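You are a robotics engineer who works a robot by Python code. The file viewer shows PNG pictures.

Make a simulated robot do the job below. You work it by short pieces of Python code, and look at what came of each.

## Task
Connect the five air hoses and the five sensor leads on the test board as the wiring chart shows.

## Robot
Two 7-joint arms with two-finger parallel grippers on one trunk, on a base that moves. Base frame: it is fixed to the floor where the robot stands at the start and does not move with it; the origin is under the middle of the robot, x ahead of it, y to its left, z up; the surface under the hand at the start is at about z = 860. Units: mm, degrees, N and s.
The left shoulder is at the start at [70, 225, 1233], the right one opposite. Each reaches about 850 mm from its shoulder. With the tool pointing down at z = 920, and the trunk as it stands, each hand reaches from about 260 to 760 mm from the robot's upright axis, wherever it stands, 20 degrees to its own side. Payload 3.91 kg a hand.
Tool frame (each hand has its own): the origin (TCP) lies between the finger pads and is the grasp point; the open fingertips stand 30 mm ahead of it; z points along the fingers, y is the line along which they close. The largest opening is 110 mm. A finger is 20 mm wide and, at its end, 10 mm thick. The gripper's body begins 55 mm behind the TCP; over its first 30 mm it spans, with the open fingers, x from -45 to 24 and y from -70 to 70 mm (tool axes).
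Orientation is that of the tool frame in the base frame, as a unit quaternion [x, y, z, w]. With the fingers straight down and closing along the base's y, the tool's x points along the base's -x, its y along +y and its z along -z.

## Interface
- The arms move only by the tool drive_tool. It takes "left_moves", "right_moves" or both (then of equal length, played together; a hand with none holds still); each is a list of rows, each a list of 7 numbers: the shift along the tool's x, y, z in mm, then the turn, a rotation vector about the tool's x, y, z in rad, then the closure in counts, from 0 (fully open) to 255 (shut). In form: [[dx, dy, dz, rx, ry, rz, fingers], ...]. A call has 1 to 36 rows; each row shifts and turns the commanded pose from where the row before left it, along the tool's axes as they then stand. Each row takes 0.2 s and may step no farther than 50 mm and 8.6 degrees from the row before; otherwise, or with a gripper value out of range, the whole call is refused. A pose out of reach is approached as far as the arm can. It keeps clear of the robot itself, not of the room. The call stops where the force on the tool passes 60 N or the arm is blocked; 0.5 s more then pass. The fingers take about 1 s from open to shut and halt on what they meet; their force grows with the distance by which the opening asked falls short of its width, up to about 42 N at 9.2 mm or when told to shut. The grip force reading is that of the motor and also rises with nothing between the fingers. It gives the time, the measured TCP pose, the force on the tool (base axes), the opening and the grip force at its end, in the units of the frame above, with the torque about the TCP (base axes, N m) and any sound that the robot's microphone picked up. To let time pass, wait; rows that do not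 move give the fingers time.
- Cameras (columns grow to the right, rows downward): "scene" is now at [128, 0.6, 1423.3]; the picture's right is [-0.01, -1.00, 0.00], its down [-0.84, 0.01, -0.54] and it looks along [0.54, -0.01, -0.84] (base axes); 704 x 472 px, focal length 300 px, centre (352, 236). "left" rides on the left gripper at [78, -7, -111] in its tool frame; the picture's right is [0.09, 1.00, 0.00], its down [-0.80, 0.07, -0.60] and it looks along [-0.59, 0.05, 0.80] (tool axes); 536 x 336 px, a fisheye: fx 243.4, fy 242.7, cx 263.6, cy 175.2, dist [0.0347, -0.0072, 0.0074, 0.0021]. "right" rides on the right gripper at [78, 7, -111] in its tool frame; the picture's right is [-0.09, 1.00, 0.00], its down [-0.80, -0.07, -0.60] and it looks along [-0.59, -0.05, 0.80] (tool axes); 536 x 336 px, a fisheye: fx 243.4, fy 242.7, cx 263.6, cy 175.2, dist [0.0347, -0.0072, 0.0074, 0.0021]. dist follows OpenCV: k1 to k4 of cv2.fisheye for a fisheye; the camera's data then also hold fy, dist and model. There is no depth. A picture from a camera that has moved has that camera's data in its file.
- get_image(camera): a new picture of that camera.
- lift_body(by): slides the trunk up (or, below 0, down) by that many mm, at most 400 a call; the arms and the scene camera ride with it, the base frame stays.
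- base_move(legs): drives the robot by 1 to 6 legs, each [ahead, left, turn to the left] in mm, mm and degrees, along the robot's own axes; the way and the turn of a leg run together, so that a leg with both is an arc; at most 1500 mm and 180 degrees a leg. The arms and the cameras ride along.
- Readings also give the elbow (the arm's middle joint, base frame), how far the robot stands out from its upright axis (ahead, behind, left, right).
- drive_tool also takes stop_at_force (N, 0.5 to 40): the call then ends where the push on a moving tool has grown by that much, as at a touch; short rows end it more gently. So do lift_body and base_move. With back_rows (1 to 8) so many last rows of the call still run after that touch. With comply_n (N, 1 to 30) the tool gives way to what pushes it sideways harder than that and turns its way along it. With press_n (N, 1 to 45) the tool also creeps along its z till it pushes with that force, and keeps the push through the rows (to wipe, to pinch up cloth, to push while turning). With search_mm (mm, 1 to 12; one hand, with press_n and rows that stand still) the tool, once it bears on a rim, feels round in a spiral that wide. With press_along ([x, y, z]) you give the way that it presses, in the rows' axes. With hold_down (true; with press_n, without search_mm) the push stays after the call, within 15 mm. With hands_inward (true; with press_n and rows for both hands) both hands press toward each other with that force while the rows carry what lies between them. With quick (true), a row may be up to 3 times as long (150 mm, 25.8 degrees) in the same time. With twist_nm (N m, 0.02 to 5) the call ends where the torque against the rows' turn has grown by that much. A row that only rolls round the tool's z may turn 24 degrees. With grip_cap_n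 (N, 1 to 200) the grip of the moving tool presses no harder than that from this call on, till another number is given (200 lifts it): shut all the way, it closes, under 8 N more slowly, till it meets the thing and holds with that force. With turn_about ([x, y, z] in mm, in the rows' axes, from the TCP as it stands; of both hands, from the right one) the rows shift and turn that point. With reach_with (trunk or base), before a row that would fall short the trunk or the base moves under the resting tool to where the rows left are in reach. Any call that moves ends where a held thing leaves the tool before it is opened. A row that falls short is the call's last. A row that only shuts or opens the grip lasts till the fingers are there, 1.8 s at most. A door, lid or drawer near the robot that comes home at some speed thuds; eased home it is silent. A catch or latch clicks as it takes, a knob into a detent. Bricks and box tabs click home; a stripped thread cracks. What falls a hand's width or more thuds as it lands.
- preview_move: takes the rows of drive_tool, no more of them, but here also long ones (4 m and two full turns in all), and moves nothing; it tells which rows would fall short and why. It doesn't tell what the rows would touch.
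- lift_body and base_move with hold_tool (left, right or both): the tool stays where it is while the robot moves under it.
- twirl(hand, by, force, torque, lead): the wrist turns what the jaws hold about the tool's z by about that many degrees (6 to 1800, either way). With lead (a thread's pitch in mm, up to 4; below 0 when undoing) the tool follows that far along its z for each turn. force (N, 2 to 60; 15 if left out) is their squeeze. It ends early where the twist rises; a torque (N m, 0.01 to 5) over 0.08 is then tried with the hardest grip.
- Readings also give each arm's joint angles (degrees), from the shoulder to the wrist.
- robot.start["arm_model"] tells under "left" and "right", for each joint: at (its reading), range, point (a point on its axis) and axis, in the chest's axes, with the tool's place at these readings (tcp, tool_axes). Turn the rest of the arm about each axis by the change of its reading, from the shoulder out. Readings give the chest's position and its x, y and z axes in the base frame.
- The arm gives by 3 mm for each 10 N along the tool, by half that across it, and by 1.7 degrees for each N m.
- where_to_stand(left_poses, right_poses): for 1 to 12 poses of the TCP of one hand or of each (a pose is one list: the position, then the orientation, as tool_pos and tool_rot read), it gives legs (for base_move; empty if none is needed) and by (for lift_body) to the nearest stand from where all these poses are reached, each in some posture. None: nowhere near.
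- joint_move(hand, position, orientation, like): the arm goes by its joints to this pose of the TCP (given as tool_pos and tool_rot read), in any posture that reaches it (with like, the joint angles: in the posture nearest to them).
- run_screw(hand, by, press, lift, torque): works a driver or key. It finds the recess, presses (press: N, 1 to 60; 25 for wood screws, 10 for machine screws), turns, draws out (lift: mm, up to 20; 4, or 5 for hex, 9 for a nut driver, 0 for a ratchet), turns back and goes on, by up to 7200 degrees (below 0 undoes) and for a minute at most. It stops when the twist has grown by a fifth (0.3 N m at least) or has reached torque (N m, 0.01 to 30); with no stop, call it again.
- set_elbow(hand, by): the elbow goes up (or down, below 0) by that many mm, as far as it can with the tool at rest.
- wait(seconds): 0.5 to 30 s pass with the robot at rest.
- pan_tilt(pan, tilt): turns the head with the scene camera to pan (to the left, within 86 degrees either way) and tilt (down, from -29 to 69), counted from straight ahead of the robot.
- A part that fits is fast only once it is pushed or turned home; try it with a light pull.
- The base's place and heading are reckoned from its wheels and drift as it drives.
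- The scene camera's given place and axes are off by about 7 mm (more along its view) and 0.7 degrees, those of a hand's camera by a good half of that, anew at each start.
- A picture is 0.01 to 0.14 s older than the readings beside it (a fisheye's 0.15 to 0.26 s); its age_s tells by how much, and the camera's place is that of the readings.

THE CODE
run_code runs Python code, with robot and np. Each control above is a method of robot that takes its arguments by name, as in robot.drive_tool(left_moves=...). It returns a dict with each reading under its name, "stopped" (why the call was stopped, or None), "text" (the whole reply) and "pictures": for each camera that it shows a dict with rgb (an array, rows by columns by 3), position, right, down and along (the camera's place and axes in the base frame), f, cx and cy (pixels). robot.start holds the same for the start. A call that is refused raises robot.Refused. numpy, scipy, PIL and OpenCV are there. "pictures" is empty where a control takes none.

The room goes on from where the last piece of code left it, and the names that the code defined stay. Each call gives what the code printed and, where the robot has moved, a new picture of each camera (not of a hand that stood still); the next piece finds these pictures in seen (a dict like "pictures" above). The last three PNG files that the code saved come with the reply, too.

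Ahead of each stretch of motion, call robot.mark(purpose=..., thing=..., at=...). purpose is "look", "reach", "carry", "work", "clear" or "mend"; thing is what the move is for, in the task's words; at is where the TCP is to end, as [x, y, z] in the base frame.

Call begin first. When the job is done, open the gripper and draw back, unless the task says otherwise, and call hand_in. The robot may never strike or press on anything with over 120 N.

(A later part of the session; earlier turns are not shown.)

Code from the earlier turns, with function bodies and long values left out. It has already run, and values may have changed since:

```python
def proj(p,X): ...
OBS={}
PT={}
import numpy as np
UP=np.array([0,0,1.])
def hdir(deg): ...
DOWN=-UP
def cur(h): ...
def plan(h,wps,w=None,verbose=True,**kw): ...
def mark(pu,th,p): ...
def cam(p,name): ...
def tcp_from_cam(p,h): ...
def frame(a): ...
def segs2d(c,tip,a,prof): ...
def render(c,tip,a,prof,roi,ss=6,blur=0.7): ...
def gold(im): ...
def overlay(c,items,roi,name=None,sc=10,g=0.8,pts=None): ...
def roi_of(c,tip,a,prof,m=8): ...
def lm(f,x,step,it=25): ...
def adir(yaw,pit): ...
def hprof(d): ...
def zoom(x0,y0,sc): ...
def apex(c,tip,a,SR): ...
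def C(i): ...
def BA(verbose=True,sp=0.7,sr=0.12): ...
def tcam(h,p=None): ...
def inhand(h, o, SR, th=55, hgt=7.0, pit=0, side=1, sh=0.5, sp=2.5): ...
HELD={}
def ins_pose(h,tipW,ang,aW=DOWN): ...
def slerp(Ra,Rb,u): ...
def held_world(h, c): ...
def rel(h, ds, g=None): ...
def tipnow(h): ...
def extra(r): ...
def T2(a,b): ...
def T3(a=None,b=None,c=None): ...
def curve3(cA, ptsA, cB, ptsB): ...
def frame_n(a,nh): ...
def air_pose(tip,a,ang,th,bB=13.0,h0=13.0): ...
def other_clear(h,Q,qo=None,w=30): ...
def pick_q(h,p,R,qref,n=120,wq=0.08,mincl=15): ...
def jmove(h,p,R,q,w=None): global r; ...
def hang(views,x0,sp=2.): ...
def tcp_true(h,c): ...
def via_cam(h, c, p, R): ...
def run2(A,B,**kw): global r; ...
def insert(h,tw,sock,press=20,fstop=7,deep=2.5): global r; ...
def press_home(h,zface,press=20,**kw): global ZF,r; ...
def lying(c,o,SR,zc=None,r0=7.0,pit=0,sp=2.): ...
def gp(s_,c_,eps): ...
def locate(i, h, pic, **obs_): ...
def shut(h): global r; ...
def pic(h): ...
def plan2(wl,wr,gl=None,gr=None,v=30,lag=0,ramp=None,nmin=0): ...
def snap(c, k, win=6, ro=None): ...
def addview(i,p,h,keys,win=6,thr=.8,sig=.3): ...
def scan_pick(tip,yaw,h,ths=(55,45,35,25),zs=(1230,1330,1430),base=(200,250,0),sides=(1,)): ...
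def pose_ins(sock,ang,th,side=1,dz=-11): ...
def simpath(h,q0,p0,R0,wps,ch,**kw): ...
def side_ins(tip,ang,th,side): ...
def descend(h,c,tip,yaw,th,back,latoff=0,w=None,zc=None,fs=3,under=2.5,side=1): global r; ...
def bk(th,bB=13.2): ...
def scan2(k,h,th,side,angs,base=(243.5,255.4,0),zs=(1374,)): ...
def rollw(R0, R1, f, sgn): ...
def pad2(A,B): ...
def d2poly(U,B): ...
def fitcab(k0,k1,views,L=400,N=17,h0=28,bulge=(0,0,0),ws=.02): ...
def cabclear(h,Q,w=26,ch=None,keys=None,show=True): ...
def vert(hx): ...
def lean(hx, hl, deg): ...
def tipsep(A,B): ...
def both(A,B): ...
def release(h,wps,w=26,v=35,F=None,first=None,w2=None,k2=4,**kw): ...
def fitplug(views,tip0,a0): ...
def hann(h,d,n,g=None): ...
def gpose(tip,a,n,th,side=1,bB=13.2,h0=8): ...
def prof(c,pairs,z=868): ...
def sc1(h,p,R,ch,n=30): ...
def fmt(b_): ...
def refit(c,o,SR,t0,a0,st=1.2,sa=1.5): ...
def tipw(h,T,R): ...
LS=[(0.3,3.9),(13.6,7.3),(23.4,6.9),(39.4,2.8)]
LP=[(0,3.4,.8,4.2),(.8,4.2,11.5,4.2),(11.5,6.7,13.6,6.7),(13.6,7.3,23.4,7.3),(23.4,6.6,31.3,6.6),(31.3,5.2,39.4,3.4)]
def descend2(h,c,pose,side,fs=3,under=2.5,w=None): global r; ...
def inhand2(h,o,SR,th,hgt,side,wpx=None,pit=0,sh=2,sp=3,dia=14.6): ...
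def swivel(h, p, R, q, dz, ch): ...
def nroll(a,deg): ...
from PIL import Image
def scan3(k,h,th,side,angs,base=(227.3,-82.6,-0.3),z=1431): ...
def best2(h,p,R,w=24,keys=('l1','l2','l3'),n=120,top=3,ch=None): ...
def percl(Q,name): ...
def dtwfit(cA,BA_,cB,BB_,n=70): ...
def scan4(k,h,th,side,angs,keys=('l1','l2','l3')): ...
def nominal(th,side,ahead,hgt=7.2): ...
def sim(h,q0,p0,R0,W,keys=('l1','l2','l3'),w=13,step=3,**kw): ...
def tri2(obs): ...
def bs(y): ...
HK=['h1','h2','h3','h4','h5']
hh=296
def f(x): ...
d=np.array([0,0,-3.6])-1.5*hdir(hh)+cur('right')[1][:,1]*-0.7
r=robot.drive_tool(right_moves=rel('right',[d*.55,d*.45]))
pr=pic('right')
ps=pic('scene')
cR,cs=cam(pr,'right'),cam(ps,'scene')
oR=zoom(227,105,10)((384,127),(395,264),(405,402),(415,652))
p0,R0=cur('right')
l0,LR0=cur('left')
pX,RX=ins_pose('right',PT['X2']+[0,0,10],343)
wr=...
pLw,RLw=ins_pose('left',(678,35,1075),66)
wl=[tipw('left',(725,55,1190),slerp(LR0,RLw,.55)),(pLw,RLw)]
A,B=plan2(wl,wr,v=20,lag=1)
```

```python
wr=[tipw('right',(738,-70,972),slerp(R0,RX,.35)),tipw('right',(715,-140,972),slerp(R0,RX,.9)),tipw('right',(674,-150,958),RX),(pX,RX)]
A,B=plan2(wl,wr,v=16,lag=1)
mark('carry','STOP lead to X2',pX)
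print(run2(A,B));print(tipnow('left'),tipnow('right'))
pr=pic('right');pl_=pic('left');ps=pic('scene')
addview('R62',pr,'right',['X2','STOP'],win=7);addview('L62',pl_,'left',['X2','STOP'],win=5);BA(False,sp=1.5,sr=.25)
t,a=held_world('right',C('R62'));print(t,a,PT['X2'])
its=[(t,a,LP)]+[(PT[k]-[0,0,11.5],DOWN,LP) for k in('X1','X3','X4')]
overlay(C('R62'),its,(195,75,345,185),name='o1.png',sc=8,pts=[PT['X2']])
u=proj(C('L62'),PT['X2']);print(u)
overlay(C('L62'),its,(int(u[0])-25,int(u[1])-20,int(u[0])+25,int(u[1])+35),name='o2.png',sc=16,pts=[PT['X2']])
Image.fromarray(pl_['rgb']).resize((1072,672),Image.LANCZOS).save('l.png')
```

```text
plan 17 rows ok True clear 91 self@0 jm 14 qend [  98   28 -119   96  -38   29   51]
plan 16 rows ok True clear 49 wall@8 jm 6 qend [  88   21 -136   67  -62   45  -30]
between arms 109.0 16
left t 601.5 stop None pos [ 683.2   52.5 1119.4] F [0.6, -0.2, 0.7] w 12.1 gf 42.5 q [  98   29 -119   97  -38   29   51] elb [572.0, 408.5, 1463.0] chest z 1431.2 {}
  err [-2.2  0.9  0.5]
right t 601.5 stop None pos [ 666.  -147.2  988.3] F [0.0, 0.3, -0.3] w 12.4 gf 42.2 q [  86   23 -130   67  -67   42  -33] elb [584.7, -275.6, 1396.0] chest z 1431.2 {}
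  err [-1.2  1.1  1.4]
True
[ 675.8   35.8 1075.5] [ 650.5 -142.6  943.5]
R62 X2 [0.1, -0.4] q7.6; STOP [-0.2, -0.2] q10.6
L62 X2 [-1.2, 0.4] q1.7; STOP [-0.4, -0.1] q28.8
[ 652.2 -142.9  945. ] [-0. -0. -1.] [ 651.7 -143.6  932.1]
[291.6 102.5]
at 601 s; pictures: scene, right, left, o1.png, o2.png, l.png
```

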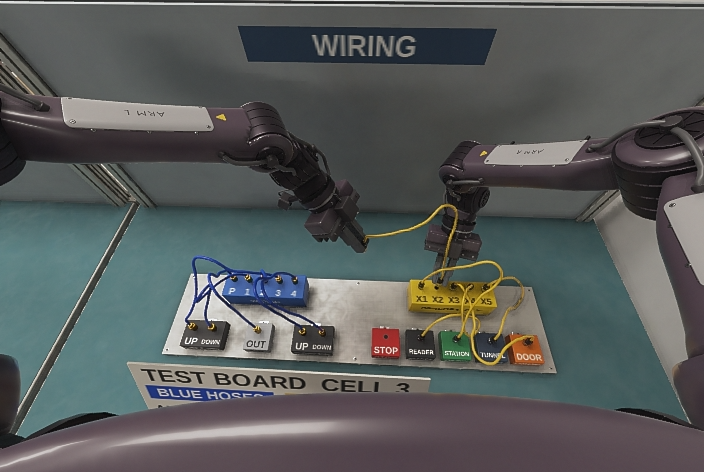

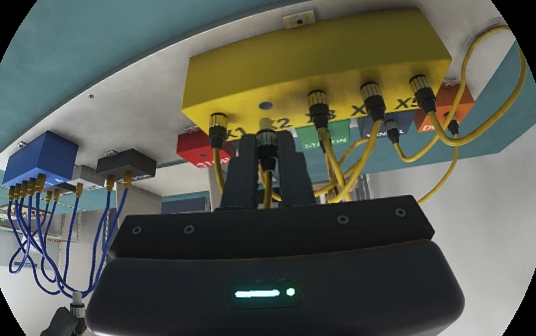

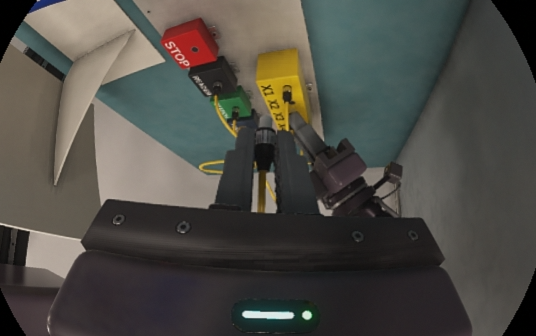

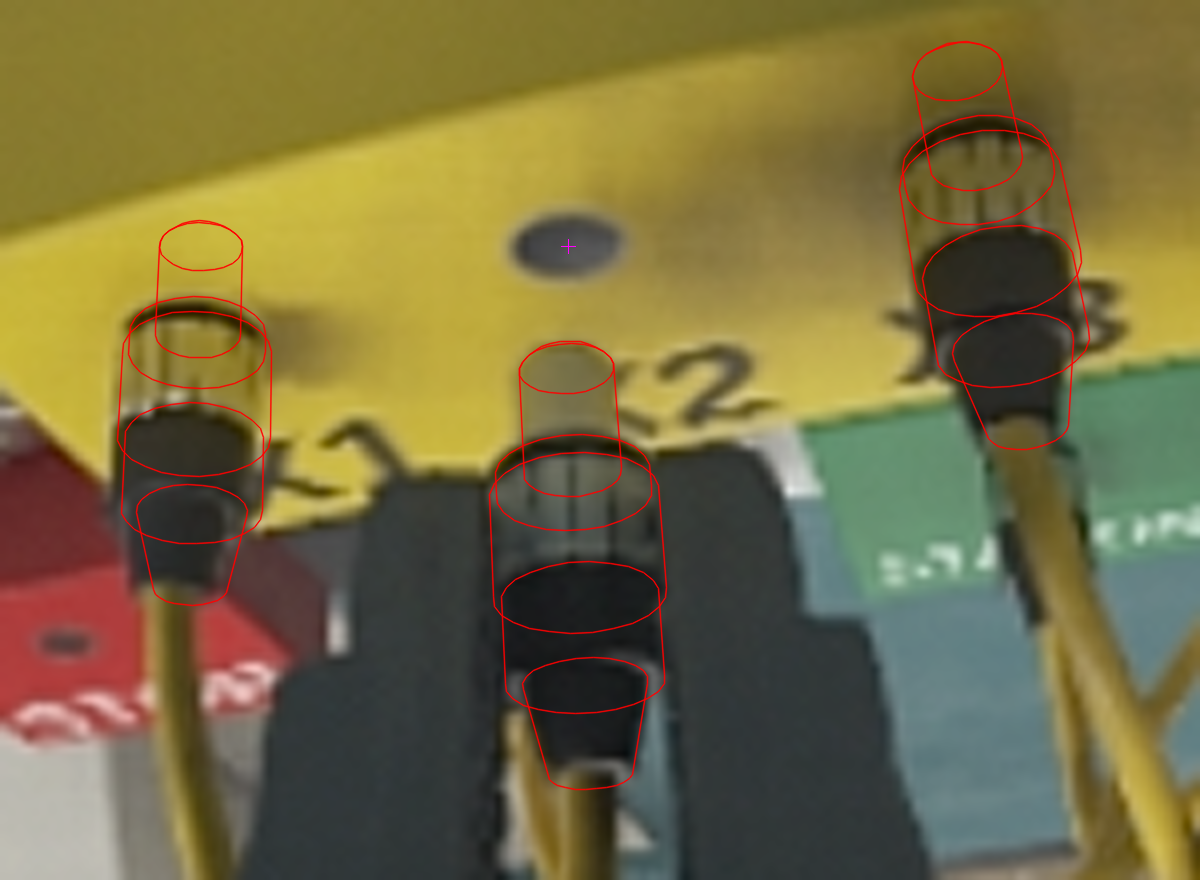

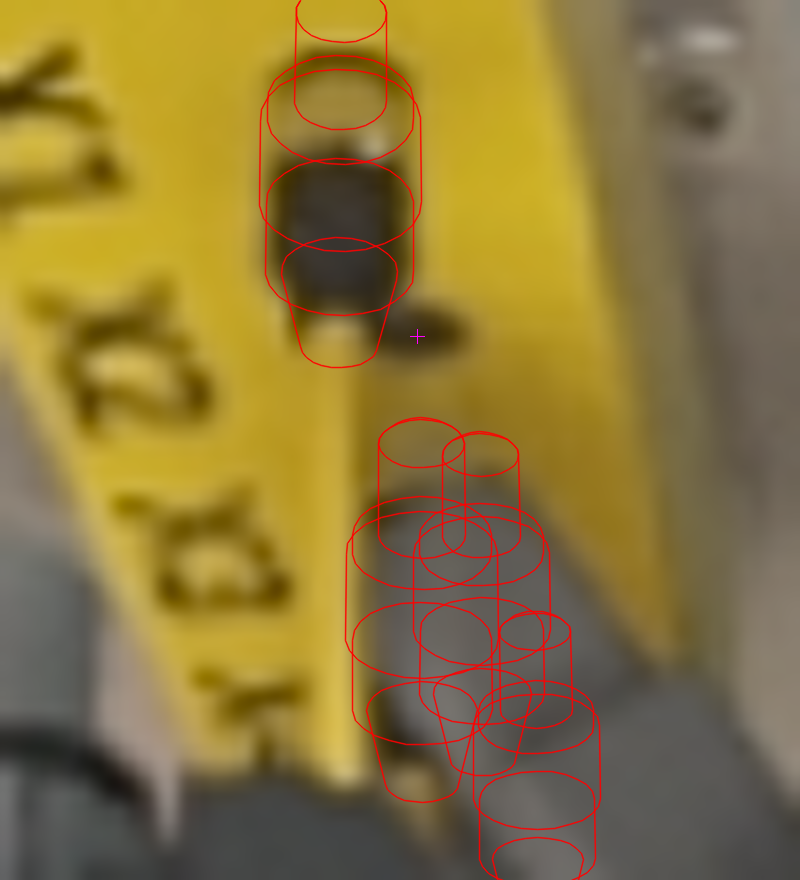

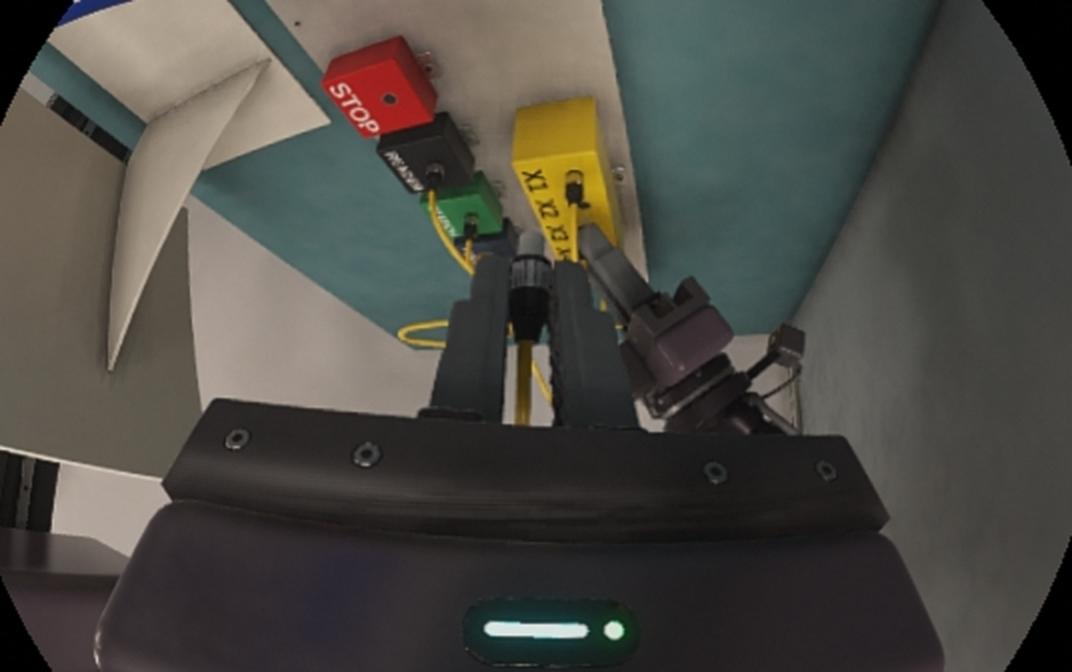

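```python
tw=t-0.9*hdir(343)+[0,0,-.5];print(tw-PT['X2'])
mark('work','STOP lead plug into X2',cur('right')[0]+[0,0,-24])
print(insert('right',tw,PT['X2']))
pr=pic('right');overlay(cam(pr,'right'),[],(195,85,345,195),name='o1.png',sc=8,g=.6)
```

```text
[-0.3  1.  12.4]
depth 6.9 [-2.0, 0.5, -1.9] None stopped in row 14 (r
pressed depth 12.0 [-4.2, -1.1, 17.8] HEARD snap None
True
at 606 s; pictures: scene, right, o1.png
```

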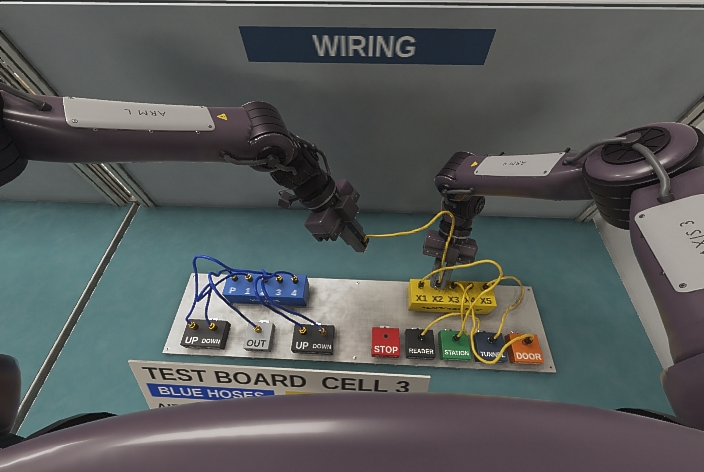

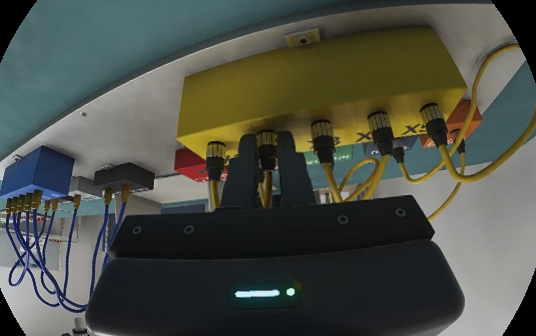

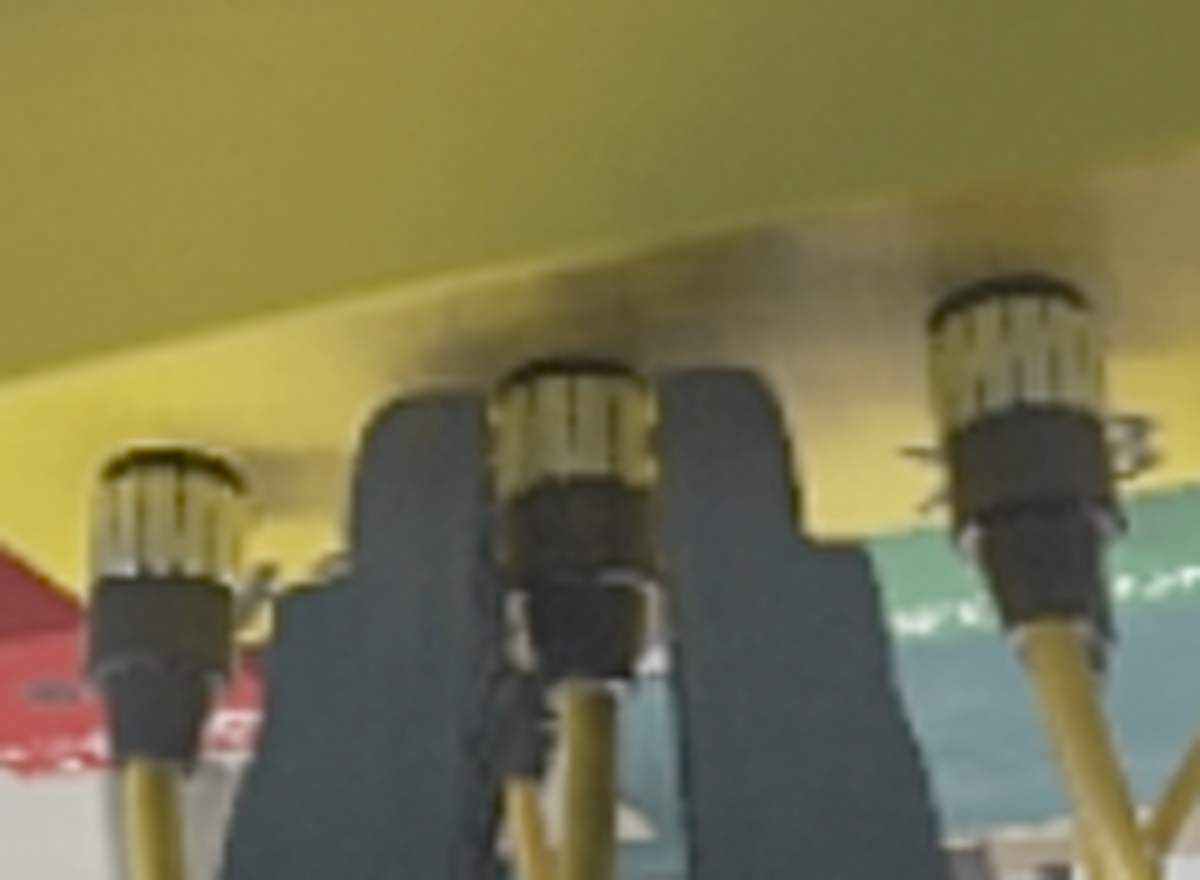

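```python
p0,R0=cur('right');l0,LR0=cur('left')
Rv=lean(165,343,28)
B=release('right',[(p0+[62,-8,78],slerp(R0,Rv,.7)),(np.array([742,-128,1060.]),Rv)],w=19.5,w2=30,k2=5,v=20,first=-45*R0[:,2])
cabclear('right',B['Q'],20,keys=['l1','l2','l3','l4'])
for hS in(42,50):
    pS,RS=ins_pose('left',PT['STOP']+[0,0,10],hS)
    wl=[tipw('left',(612,12,1015),slerp(LR0,RS,.6)),tipw('left',(552,-12,950),RS),(pS,RS)]
    A=plan('left',wl,v=18);cabclear('left',A['Q'],13,keys=HK+['l3','l4']);print(other_clear('left',A['Q'],B['Q'][-1]).min(),other_clear('left',A['Q']).min())
```

```text
plan 9 rows ok True clear 40 wall@8 jm 11 qend [  93   14 -134   55  -72   50  -38]
  cables {'l1': (68, 0, 62), 'l2': (16, 0, 11), 'l3': (43, 0, 12), 'l4': (15, 0, 0)}
plan 14 rows ok True clear 84 ybox@13 jm 18 qend [  81    8 -129   85  -30   24   33]
  cables {'h3': (128, 13, 67), 'h1': (171, 13, 78), 'h2': (140, 13, 78), 'h4': (72, 13, 52), 'h5': (73, 13, 52), 'l3': (63, 13, 10), 'l4': (79, 13, 32)}
79.86551932970686 69.9151393897037
plan 14 rows ok True clear 78 man@13 jm 19 qend [  79   12 -128   89  -29   18   39]
  cables {'h3': (115, 13, 67), 'h1': (155, 13, 78), 'h2': (125, 13, 79), 'h4': (56, 13, 67), 'h5': (61, 7, 67), 'l3': (65, 13, 10), 'l4': (85, 13, 32)}
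82.51605884699556 76.48848888406773
at 606 s; pictures: none, as the robot has not moved
```

```python
B=release('right',[(p0+[60,-10,76],slerp(R0,Rv,.7)),(np.array([735,-132,1055.]),Rv)],w=19.5,w2=30,k2=5,v=18,first=-45*R0[:,2])
A=plan('left',wl,v=16);A['rows']=[[0,0,0,0,0,0,255]]*6+A['rows'];pad2(A,B)
mark('carry','STOP lead to STOP',pS)
print(run2(A,B));print(tipnow('left'))
pr=pic('right');pl_=pic('left');ps=pic('scene')
addview('L63',pl_,'left',['STOP'],win=7);addview('R63',pr,'right',['STOP','sBM'],win=5);BA(False,sp=1.5,sr=.25)
cL,cR=C('L63'),C('R63')
t,a=held_world('left',cL);print(t,a,PT['STOP'])
its=[(t,a,LP)]+[(PT[k]-[0,0,11.5],DOWN,LP) for k in('READER','STATION')]
overlay(cL,its,(220,70,400,190),name='o1.png',sc=7,pts=[PT['STOP']])
u=proj(cR,PT['STOP']);print(u)
overlay(cR,its[:1],(int(u[0])-20,int(u[1])-12,int(u[0])+20,int(u[1])+33),name='o2.png',sc=20,pts=[PT['STOP']])
Image.fromarray(pr['rgb']).resize((1072,672),Image.LANCZOS).save('r.png')
```

```text
plan 9 rows ok True clear 47 wall@8 jm 11 qend [  93   15 -133   57  -71   48  -37]
plan 16 rows ok True clear 78 man@15 jm 19 qend [  79   12 -128   89  -29   18   39]
left t 611.5 stop None pos [559.3  -2.2 956. ] F [-0.2, -0.1, 1.3] w 12.1 gf 41.4 q [  80   13 -127   90  -29   17   39] elb [595.6, 328.6, 1362.9] chest z 1430.4 {}
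  err [ 3.4 -0.7  0. ]
right t 611.5 stop None pos [ 731.8 -132.  1056.5] F [0.1, -0.5, -0.3] w 30.3 gf 0.1 q [  93   19 -128   62  -74   43  -37] elb [592.5, -252.4, 1432.3] chest z 1430.4 {}
  err [-3.2  0.   1.5]
True
[547.5 -16.3 912.2]
L63 STOP [1.0, -1.4] q8.2
R63 STOP [4.2, 2.3] q0.2; sBM [-0.3, -0.3] q18.9
[546.8 -16.1 912.3] [-0. -0. -1.] [544.2 -15.4 902. ]
[235.7 147.9]
at 612 s; pictures: scene, right, left, o1.png, o2.png, r.png
```

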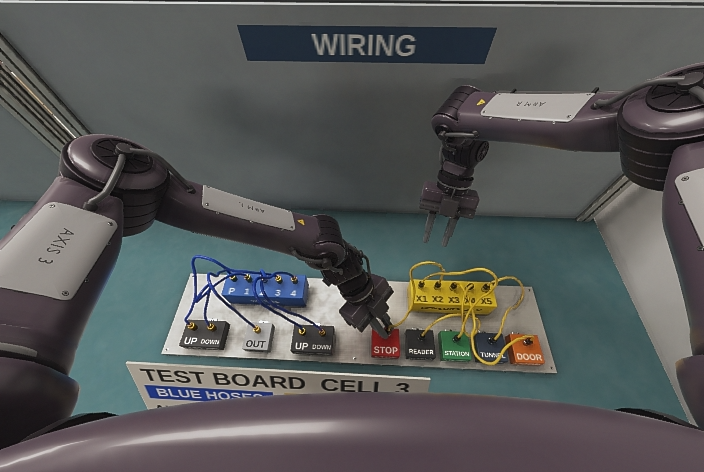

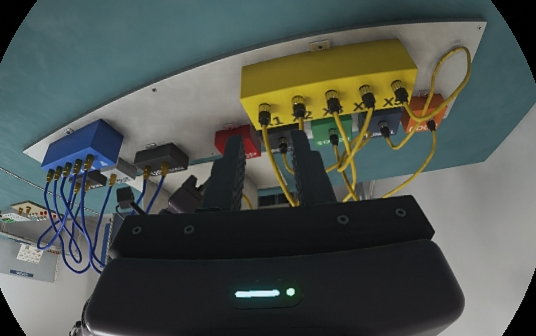

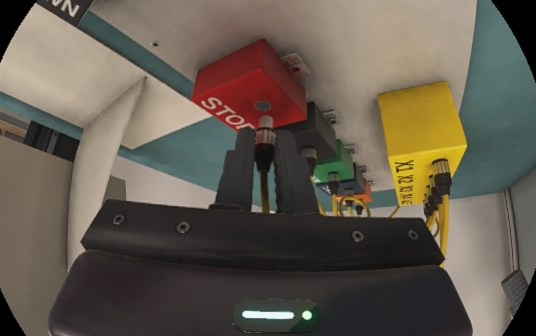

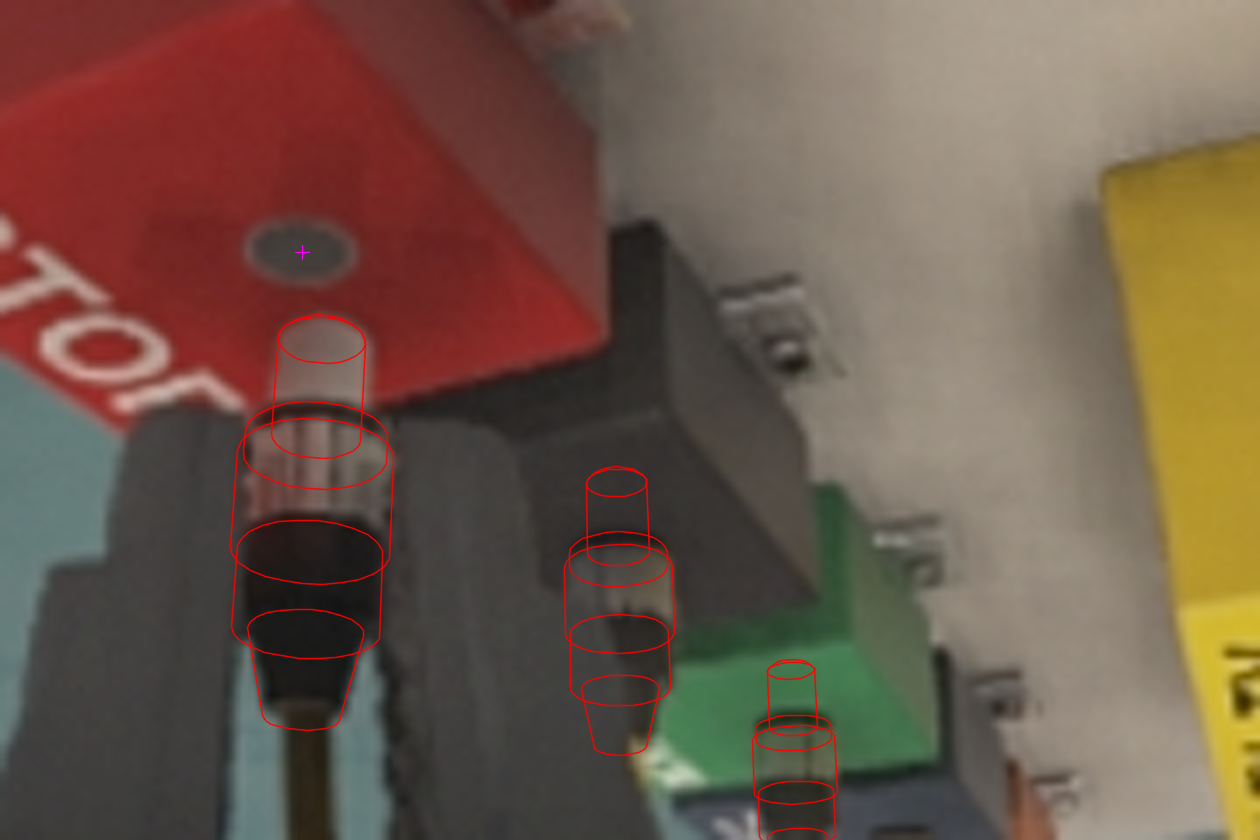

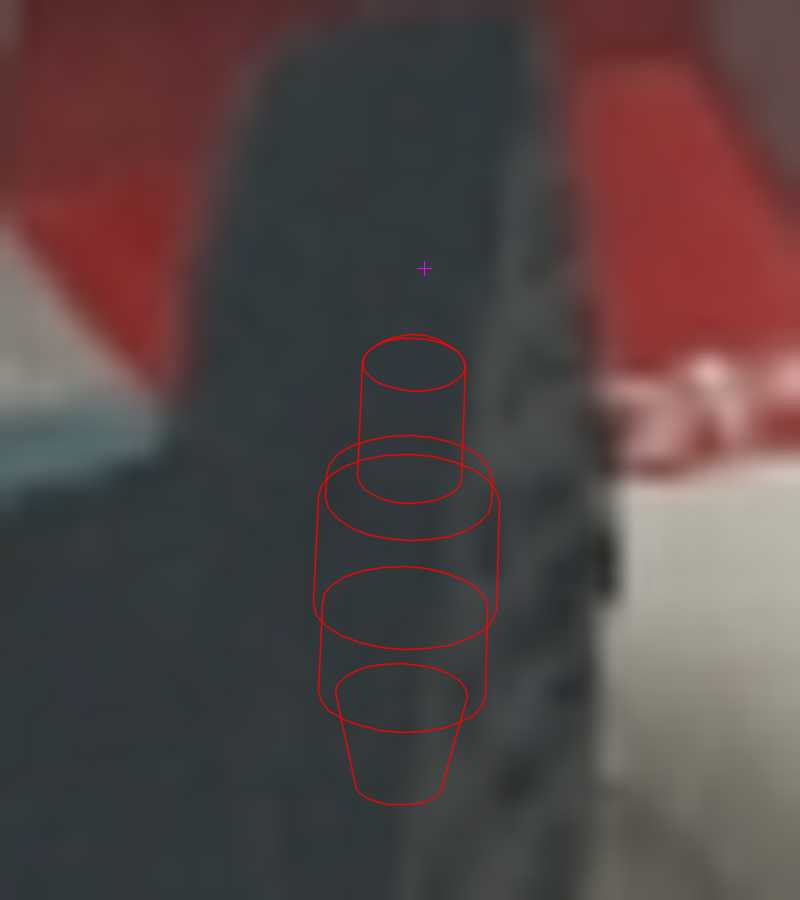

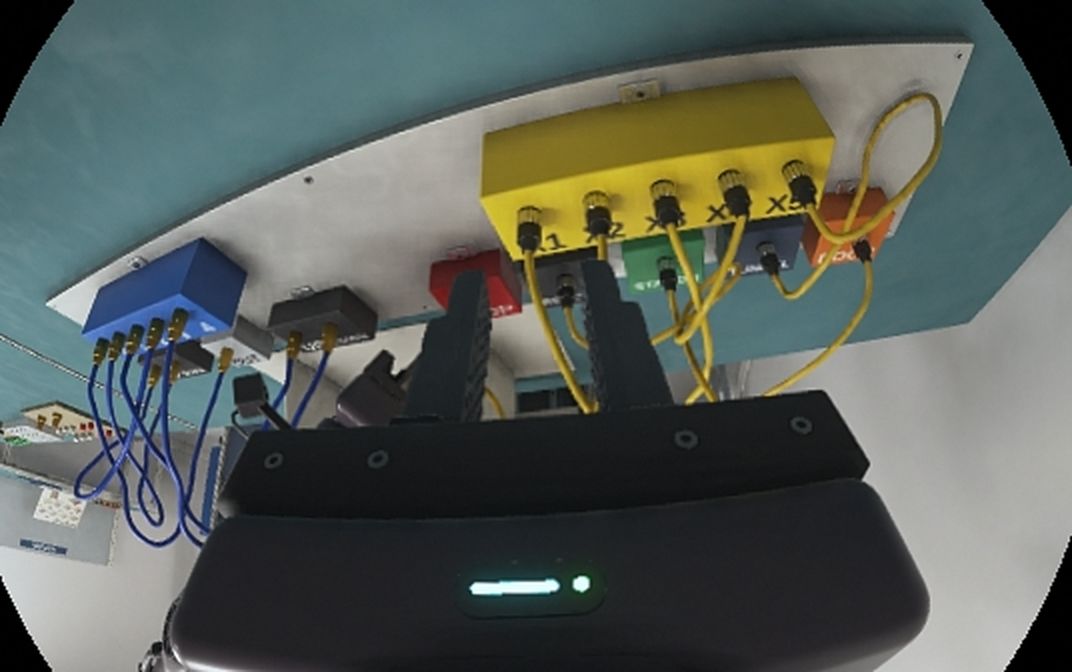

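```python
import inspect
print(t, PT['STOP'])
print(cur('left'))
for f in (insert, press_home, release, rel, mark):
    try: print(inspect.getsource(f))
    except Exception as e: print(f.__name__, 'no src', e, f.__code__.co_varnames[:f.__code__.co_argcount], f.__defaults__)
p=robot.get_image(camera='left')
print(type(p), list(p.keys()) if isinstance(p,dict) else '')
```

```text
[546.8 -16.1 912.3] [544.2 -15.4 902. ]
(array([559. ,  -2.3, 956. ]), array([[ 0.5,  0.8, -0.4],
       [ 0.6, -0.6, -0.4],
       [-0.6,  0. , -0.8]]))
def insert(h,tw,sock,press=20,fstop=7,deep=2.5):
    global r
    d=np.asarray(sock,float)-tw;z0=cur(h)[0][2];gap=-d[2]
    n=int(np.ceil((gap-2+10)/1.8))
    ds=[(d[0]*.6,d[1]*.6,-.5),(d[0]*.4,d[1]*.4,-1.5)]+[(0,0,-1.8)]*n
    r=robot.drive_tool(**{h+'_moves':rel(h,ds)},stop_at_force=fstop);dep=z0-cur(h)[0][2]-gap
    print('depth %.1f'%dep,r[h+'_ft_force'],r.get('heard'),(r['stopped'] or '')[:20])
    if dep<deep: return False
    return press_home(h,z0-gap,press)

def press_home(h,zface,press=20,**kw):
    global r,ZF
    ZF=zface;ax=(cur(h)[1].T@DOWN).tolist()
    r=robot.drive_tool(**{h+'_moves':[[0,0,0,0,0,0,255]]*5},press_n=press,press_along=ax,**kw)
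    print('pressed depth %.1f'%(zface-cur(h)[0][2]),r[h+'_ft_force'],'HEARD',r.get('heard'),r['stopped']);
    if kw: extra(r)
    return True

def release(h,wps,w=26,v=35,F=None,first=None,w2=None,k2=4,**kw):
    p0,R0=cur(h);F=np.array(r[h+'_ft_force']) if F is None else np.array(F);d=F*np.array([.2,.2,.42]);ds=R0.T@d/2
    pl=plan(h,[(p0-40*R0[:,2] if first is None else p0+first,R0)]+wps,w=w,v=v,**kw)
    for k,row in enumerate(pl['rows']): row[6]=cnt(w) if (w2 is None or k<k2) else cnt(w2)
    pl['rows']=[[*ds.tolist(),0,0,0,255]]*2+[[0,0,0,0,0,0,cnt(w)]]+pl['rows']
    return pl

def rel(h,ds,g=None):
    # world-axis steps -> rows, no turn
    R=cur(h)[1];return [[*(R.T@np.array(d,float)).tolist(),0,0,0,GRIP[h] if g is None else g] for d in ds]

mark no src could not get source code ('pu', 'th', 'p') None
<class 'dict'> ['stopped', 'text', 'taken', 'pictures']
at 612 s; pictures: none, as the robot has not moved
```

```python
tw=t+0.3*hdir(320)
print(tw, hdir(320))
mark('work','sensor lead plug into STOP',cur('left')[0]+(PT['STOP']-tw)+np.array([0,0,-10]))
ok=insert('left',tw,PT['STOP'])
print(ok, cur('left')[0], r['left_gripper_width'] if 'left_gripper_width' in r else [k for k in r.keys()])
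```

```text
[547.  -16.2 912.3] [ 0.8 -0.6  0. ]
depth -0.0 [0.3, 0.8, 1.8] None stopped in row 10 (l
False [554.8  -3.7 945.8] ['stopped', 'text', 'clock', 'left_tool_pos', 'left_tool_rot', 'left_ft_force', 'left_wrist_torque', 'left_width', 'left_gripper_force', 'left_joint angles', 'left_elbow', 'right_tool_pos', 'right_tool_rot', 'right_ft_force', 'right_wrist_torque', 'right_width', 'right_gripper_force', 'right_joint angles', 'right_elbow', "left joints allow a turn about the tool's z of", 'trunk travel left (down, up)', 'robot x, y, heading', 'stands out', 'chest position', 'chest axes', 'head pan, tilt', 'stopped in row 10 (left hand)', 'pictures']
at 614 s; pictures: scene, left
```

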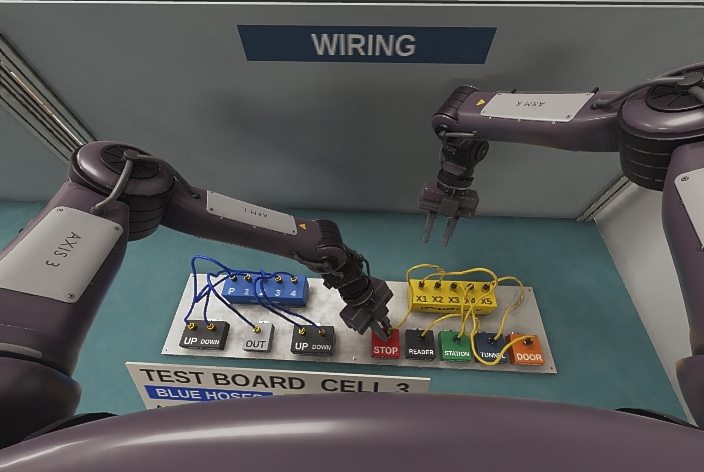

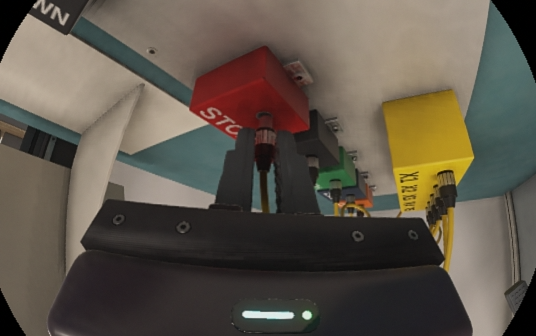

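```python
print(r['text'])
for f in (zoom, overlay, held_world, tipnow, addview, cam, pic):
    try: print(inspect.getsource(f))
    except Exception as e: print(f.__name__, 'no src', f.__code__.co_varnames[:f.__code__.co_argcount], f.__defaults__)
p=robot.get_image(camera='left')['pictures']['left']
im=Image.fromarray(p['rgb']).crop((225,90,305,180)).resize((880,990),Image.BICUBIC)
im=Image.fromarray((255*(np.asarray(im)/255.)**0.7).astype('uint8'));im.save('z.png')
print(cur('left'))
```

```text
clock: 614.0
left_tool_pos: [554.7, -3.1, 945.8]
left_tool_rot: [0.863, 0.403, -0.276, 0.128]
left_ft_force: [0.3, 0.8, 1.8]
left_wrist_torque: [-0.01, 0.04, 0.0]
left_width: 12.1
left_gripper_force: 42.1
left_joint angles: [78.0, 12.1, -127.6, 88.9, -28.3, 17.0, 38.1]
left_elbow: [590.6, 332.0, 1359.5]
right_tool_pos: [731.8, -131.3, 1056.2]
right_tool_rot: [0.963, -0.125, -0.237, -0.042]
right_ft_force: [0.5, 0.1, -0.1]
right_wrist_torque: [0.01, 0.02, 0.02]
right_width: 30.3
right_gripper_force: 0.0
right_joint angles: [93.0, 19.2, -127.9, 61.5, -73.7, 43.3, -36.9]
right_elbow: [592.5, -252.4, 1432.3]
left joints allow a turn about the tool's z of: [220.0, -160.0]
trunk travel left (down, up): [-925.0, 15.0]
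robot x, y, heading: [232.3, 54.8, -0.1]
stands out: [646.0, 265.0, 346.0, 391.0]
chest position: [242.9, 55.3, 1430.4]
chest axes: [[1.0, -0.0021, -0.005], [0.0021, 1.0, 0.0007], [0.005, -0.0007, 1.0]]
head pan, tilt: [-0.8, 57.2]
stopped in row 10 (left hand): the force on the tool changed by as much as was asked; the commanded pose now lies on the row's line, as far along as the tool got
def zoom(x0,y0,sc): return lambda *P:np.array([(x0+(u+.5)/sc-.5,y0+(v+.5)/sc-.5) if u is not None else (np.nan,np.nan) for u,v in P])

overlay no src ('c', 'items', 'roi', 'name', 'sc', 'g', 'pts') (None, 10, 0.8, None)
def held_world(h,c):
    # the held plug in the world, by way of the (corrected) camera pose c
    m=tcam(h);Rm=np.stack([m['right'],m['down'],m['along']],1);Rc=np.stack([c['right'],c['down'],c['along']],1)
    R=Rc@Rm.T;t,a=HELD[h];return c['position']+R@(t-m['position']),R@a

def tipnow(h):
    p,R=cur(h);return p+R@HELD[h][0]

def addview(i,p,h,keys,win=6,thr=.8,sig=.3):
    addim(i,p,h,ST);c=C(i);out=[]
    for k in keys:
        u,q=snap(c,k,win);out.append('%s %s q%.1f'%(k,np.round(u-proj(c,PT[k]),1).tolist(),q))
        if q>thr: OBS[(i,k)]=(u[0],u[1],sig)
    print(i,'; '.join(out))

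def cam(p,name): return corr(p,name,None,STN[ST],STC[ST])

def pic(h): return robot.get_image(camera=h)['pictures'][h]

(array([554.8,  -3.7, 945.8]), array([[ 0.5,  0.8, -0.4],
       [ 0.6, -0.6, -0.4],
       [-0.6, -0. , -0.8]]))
at 614 s; pictures: z.png
```

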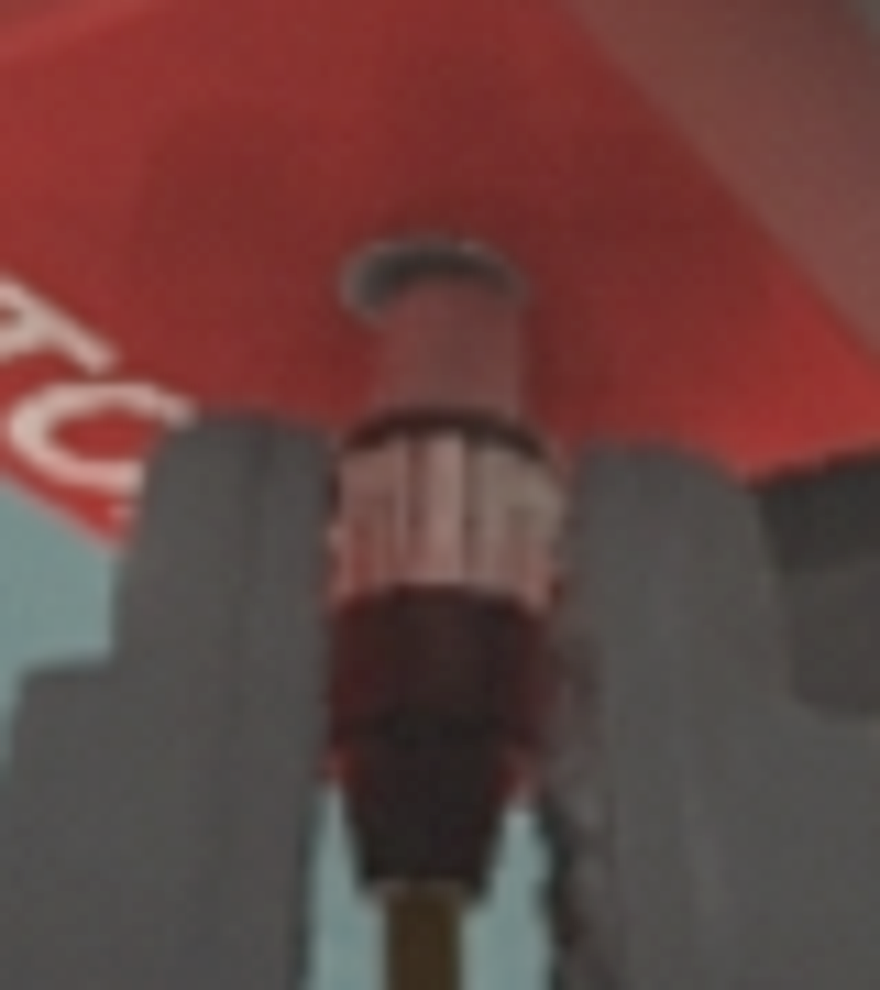

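```python
p=pic('left');c=cam(p,'left')
print(c['position'],c['right'],c['along'])
tt,aa=held_world('left',c);print(tt,aa,tipnow('left'))
print(proj(c,PT['STOP']),proj(c,tt))
print(LP)
import cv2
sc=14;x0,y0,x1,y1=240,100,290,150
im=np.asarray(Image.fromarray(p['rgb']).crop((x0,y0,x1,y1)).resize(((x1-x0)*sc,(y1-y0)*sc),Image.BICUBIC)).copy()
im=(255*(im/255.)**0.7).astype('uint8')
def circ(ctr,rad,col,off=(0,0)):
    P=[proj(c,ctr+rad*hdir(a))+np.array(off) for a in range(0,360,10)]
    for u in P: cv2.circle(im,(int((u[0]-x0+.5)*sc),int((u[1]-y0+.5)*sc)),1,col,-1)
circ(PT['STOP'],5.8,(0,255,0));circ(tt,4.5,(0,255,255))
Image.fromarray(im).save('z.png')
J=np.stack([proj(c,PT['STOP']+d)-proj(c,PT['STOP']) for d in (hdir(50),hdir(320),UP)],1);print(J)
```

```text
[629.3  94.9 989.8] [ 0.8 -0.6 -0.1] [-0.6 -0.8 -0.3]
[543.8 -17.4 901.9] [-0. -0. -1.] [542.8 -17.9 902. ]
[264.3 115.9] [265.5 117.2]
[(0, 3.4, 0.8, 4.2), (0.8, 4.2, 11.5, 4.2), (11.5, 6.7, 13.6, 6.7), (13.6, 7.3, 23.4, 7.3), (23.4, 6.6, 31.3, 6.6), (31.3, 5.2, 39.4, 3.4)]
[[ 0.1  1.5 -0.1]
 [-0.8  0.1  1.3]]
at 614 s; pictures: z.png
```

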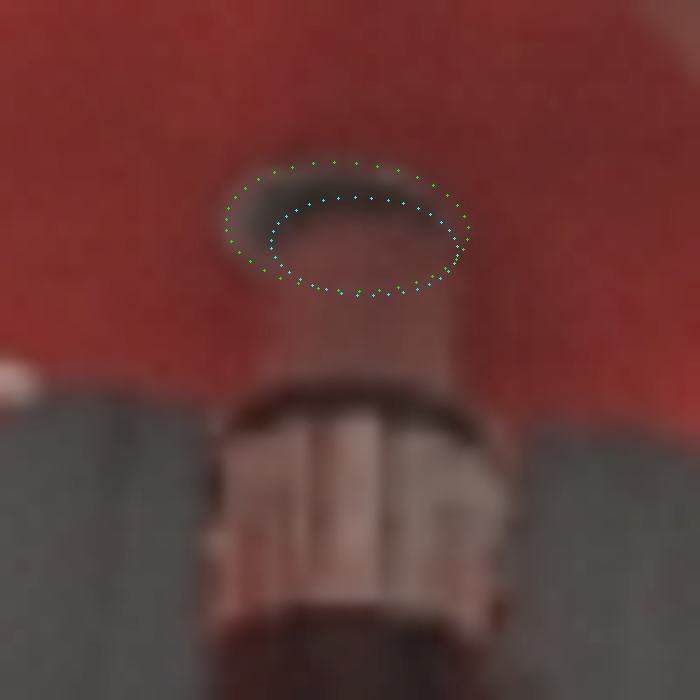

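```python
p0=cur('left')[0].copy();zf=p0[2]
d=np.array([0.4,2.2,0])
mark('work','sensor lead plug into STOP',p0+d+np.array([0,0,-10]))
r=robot.drive_tool(left_moves=rel('left',[(d[0]*.3,d[1]*.3,1.0),(d[0]*.7,d[1]*.7,0.2)]))
print(cur('left')[0]-p0,r['left_ft_force'])
p=pic('left');c=cam(p,'left');tt,aa=held_world('left',c);print(tt,tt-PT['STOP'])
im=np.asarray(Image.fromarray(p['rgb']).crop((x0,y0,x1,y1)).resize(((x1-x0)*sc,(y1-y0)*sc),Image.BICUBIC)).copy()
im=(255*(im/255.)**0.7).astype('uint8')
circ(PT['STOP'],5.8,(0,255,0));circ(tt,3.4,(0,255,255))
Image.fromarray(im).save('z.png')
```

```text
[ 1.1  2.  -0.7] [0.3, -0.1, -0.4]
[542.4 -14.2 902. ] [-1.9  1.2 -0.1]
at 615 s; pictures: scene, z.png
```

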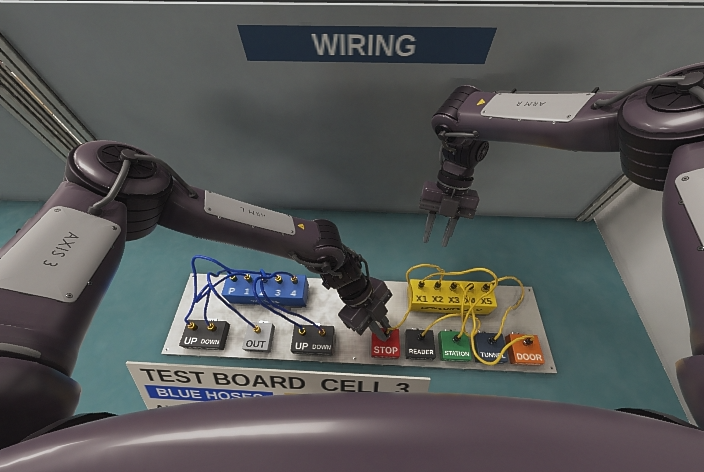

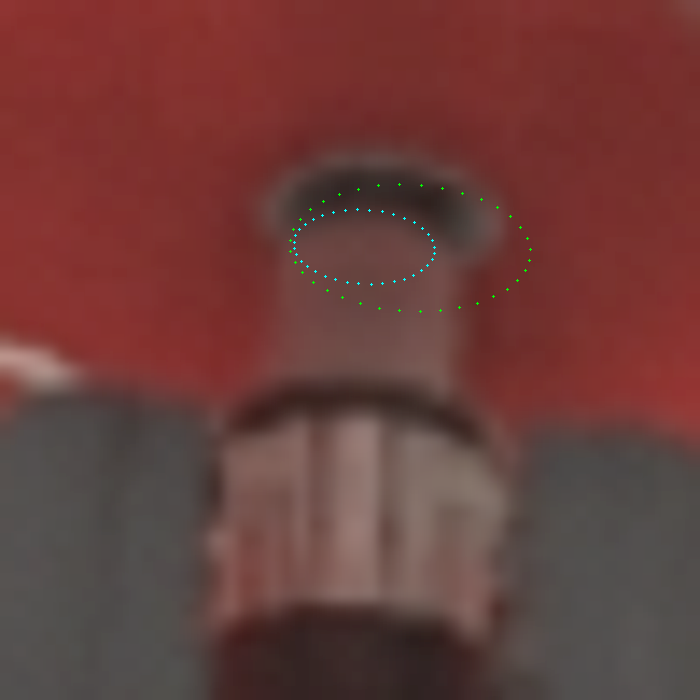

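```python
print([k[1] for k in OBS if k[0]=='L63'])
print(r['left_tool_pos'],r['left_tool_rot'],cur('left')[0])
p=pic('left');c=cam(p,'left')
Image.fromarray(p['rgb']).resize((1608,1008),Image.BICUBIC).save('z.png')
for k in [k[1] for k in OBS if k[0]=='L63']: print(k,PT[k],proj(c,PT[k]),OBS[('L63',k)],proj(C('L63'),PT[k]))
```

```text
['STOP']
[555.8, -1.1, 945.1] [0.863, 0.403, -0.274, 0.128] [555.9  -1.7 945.1]
STOP [544.2 -15.4 902. ] [268.8 117.4] (np.float64(262.7611320684061), np.float64(105.5202881641902), 0.3) [262.8 105.5]
at 615 s; pictures: z.png
```

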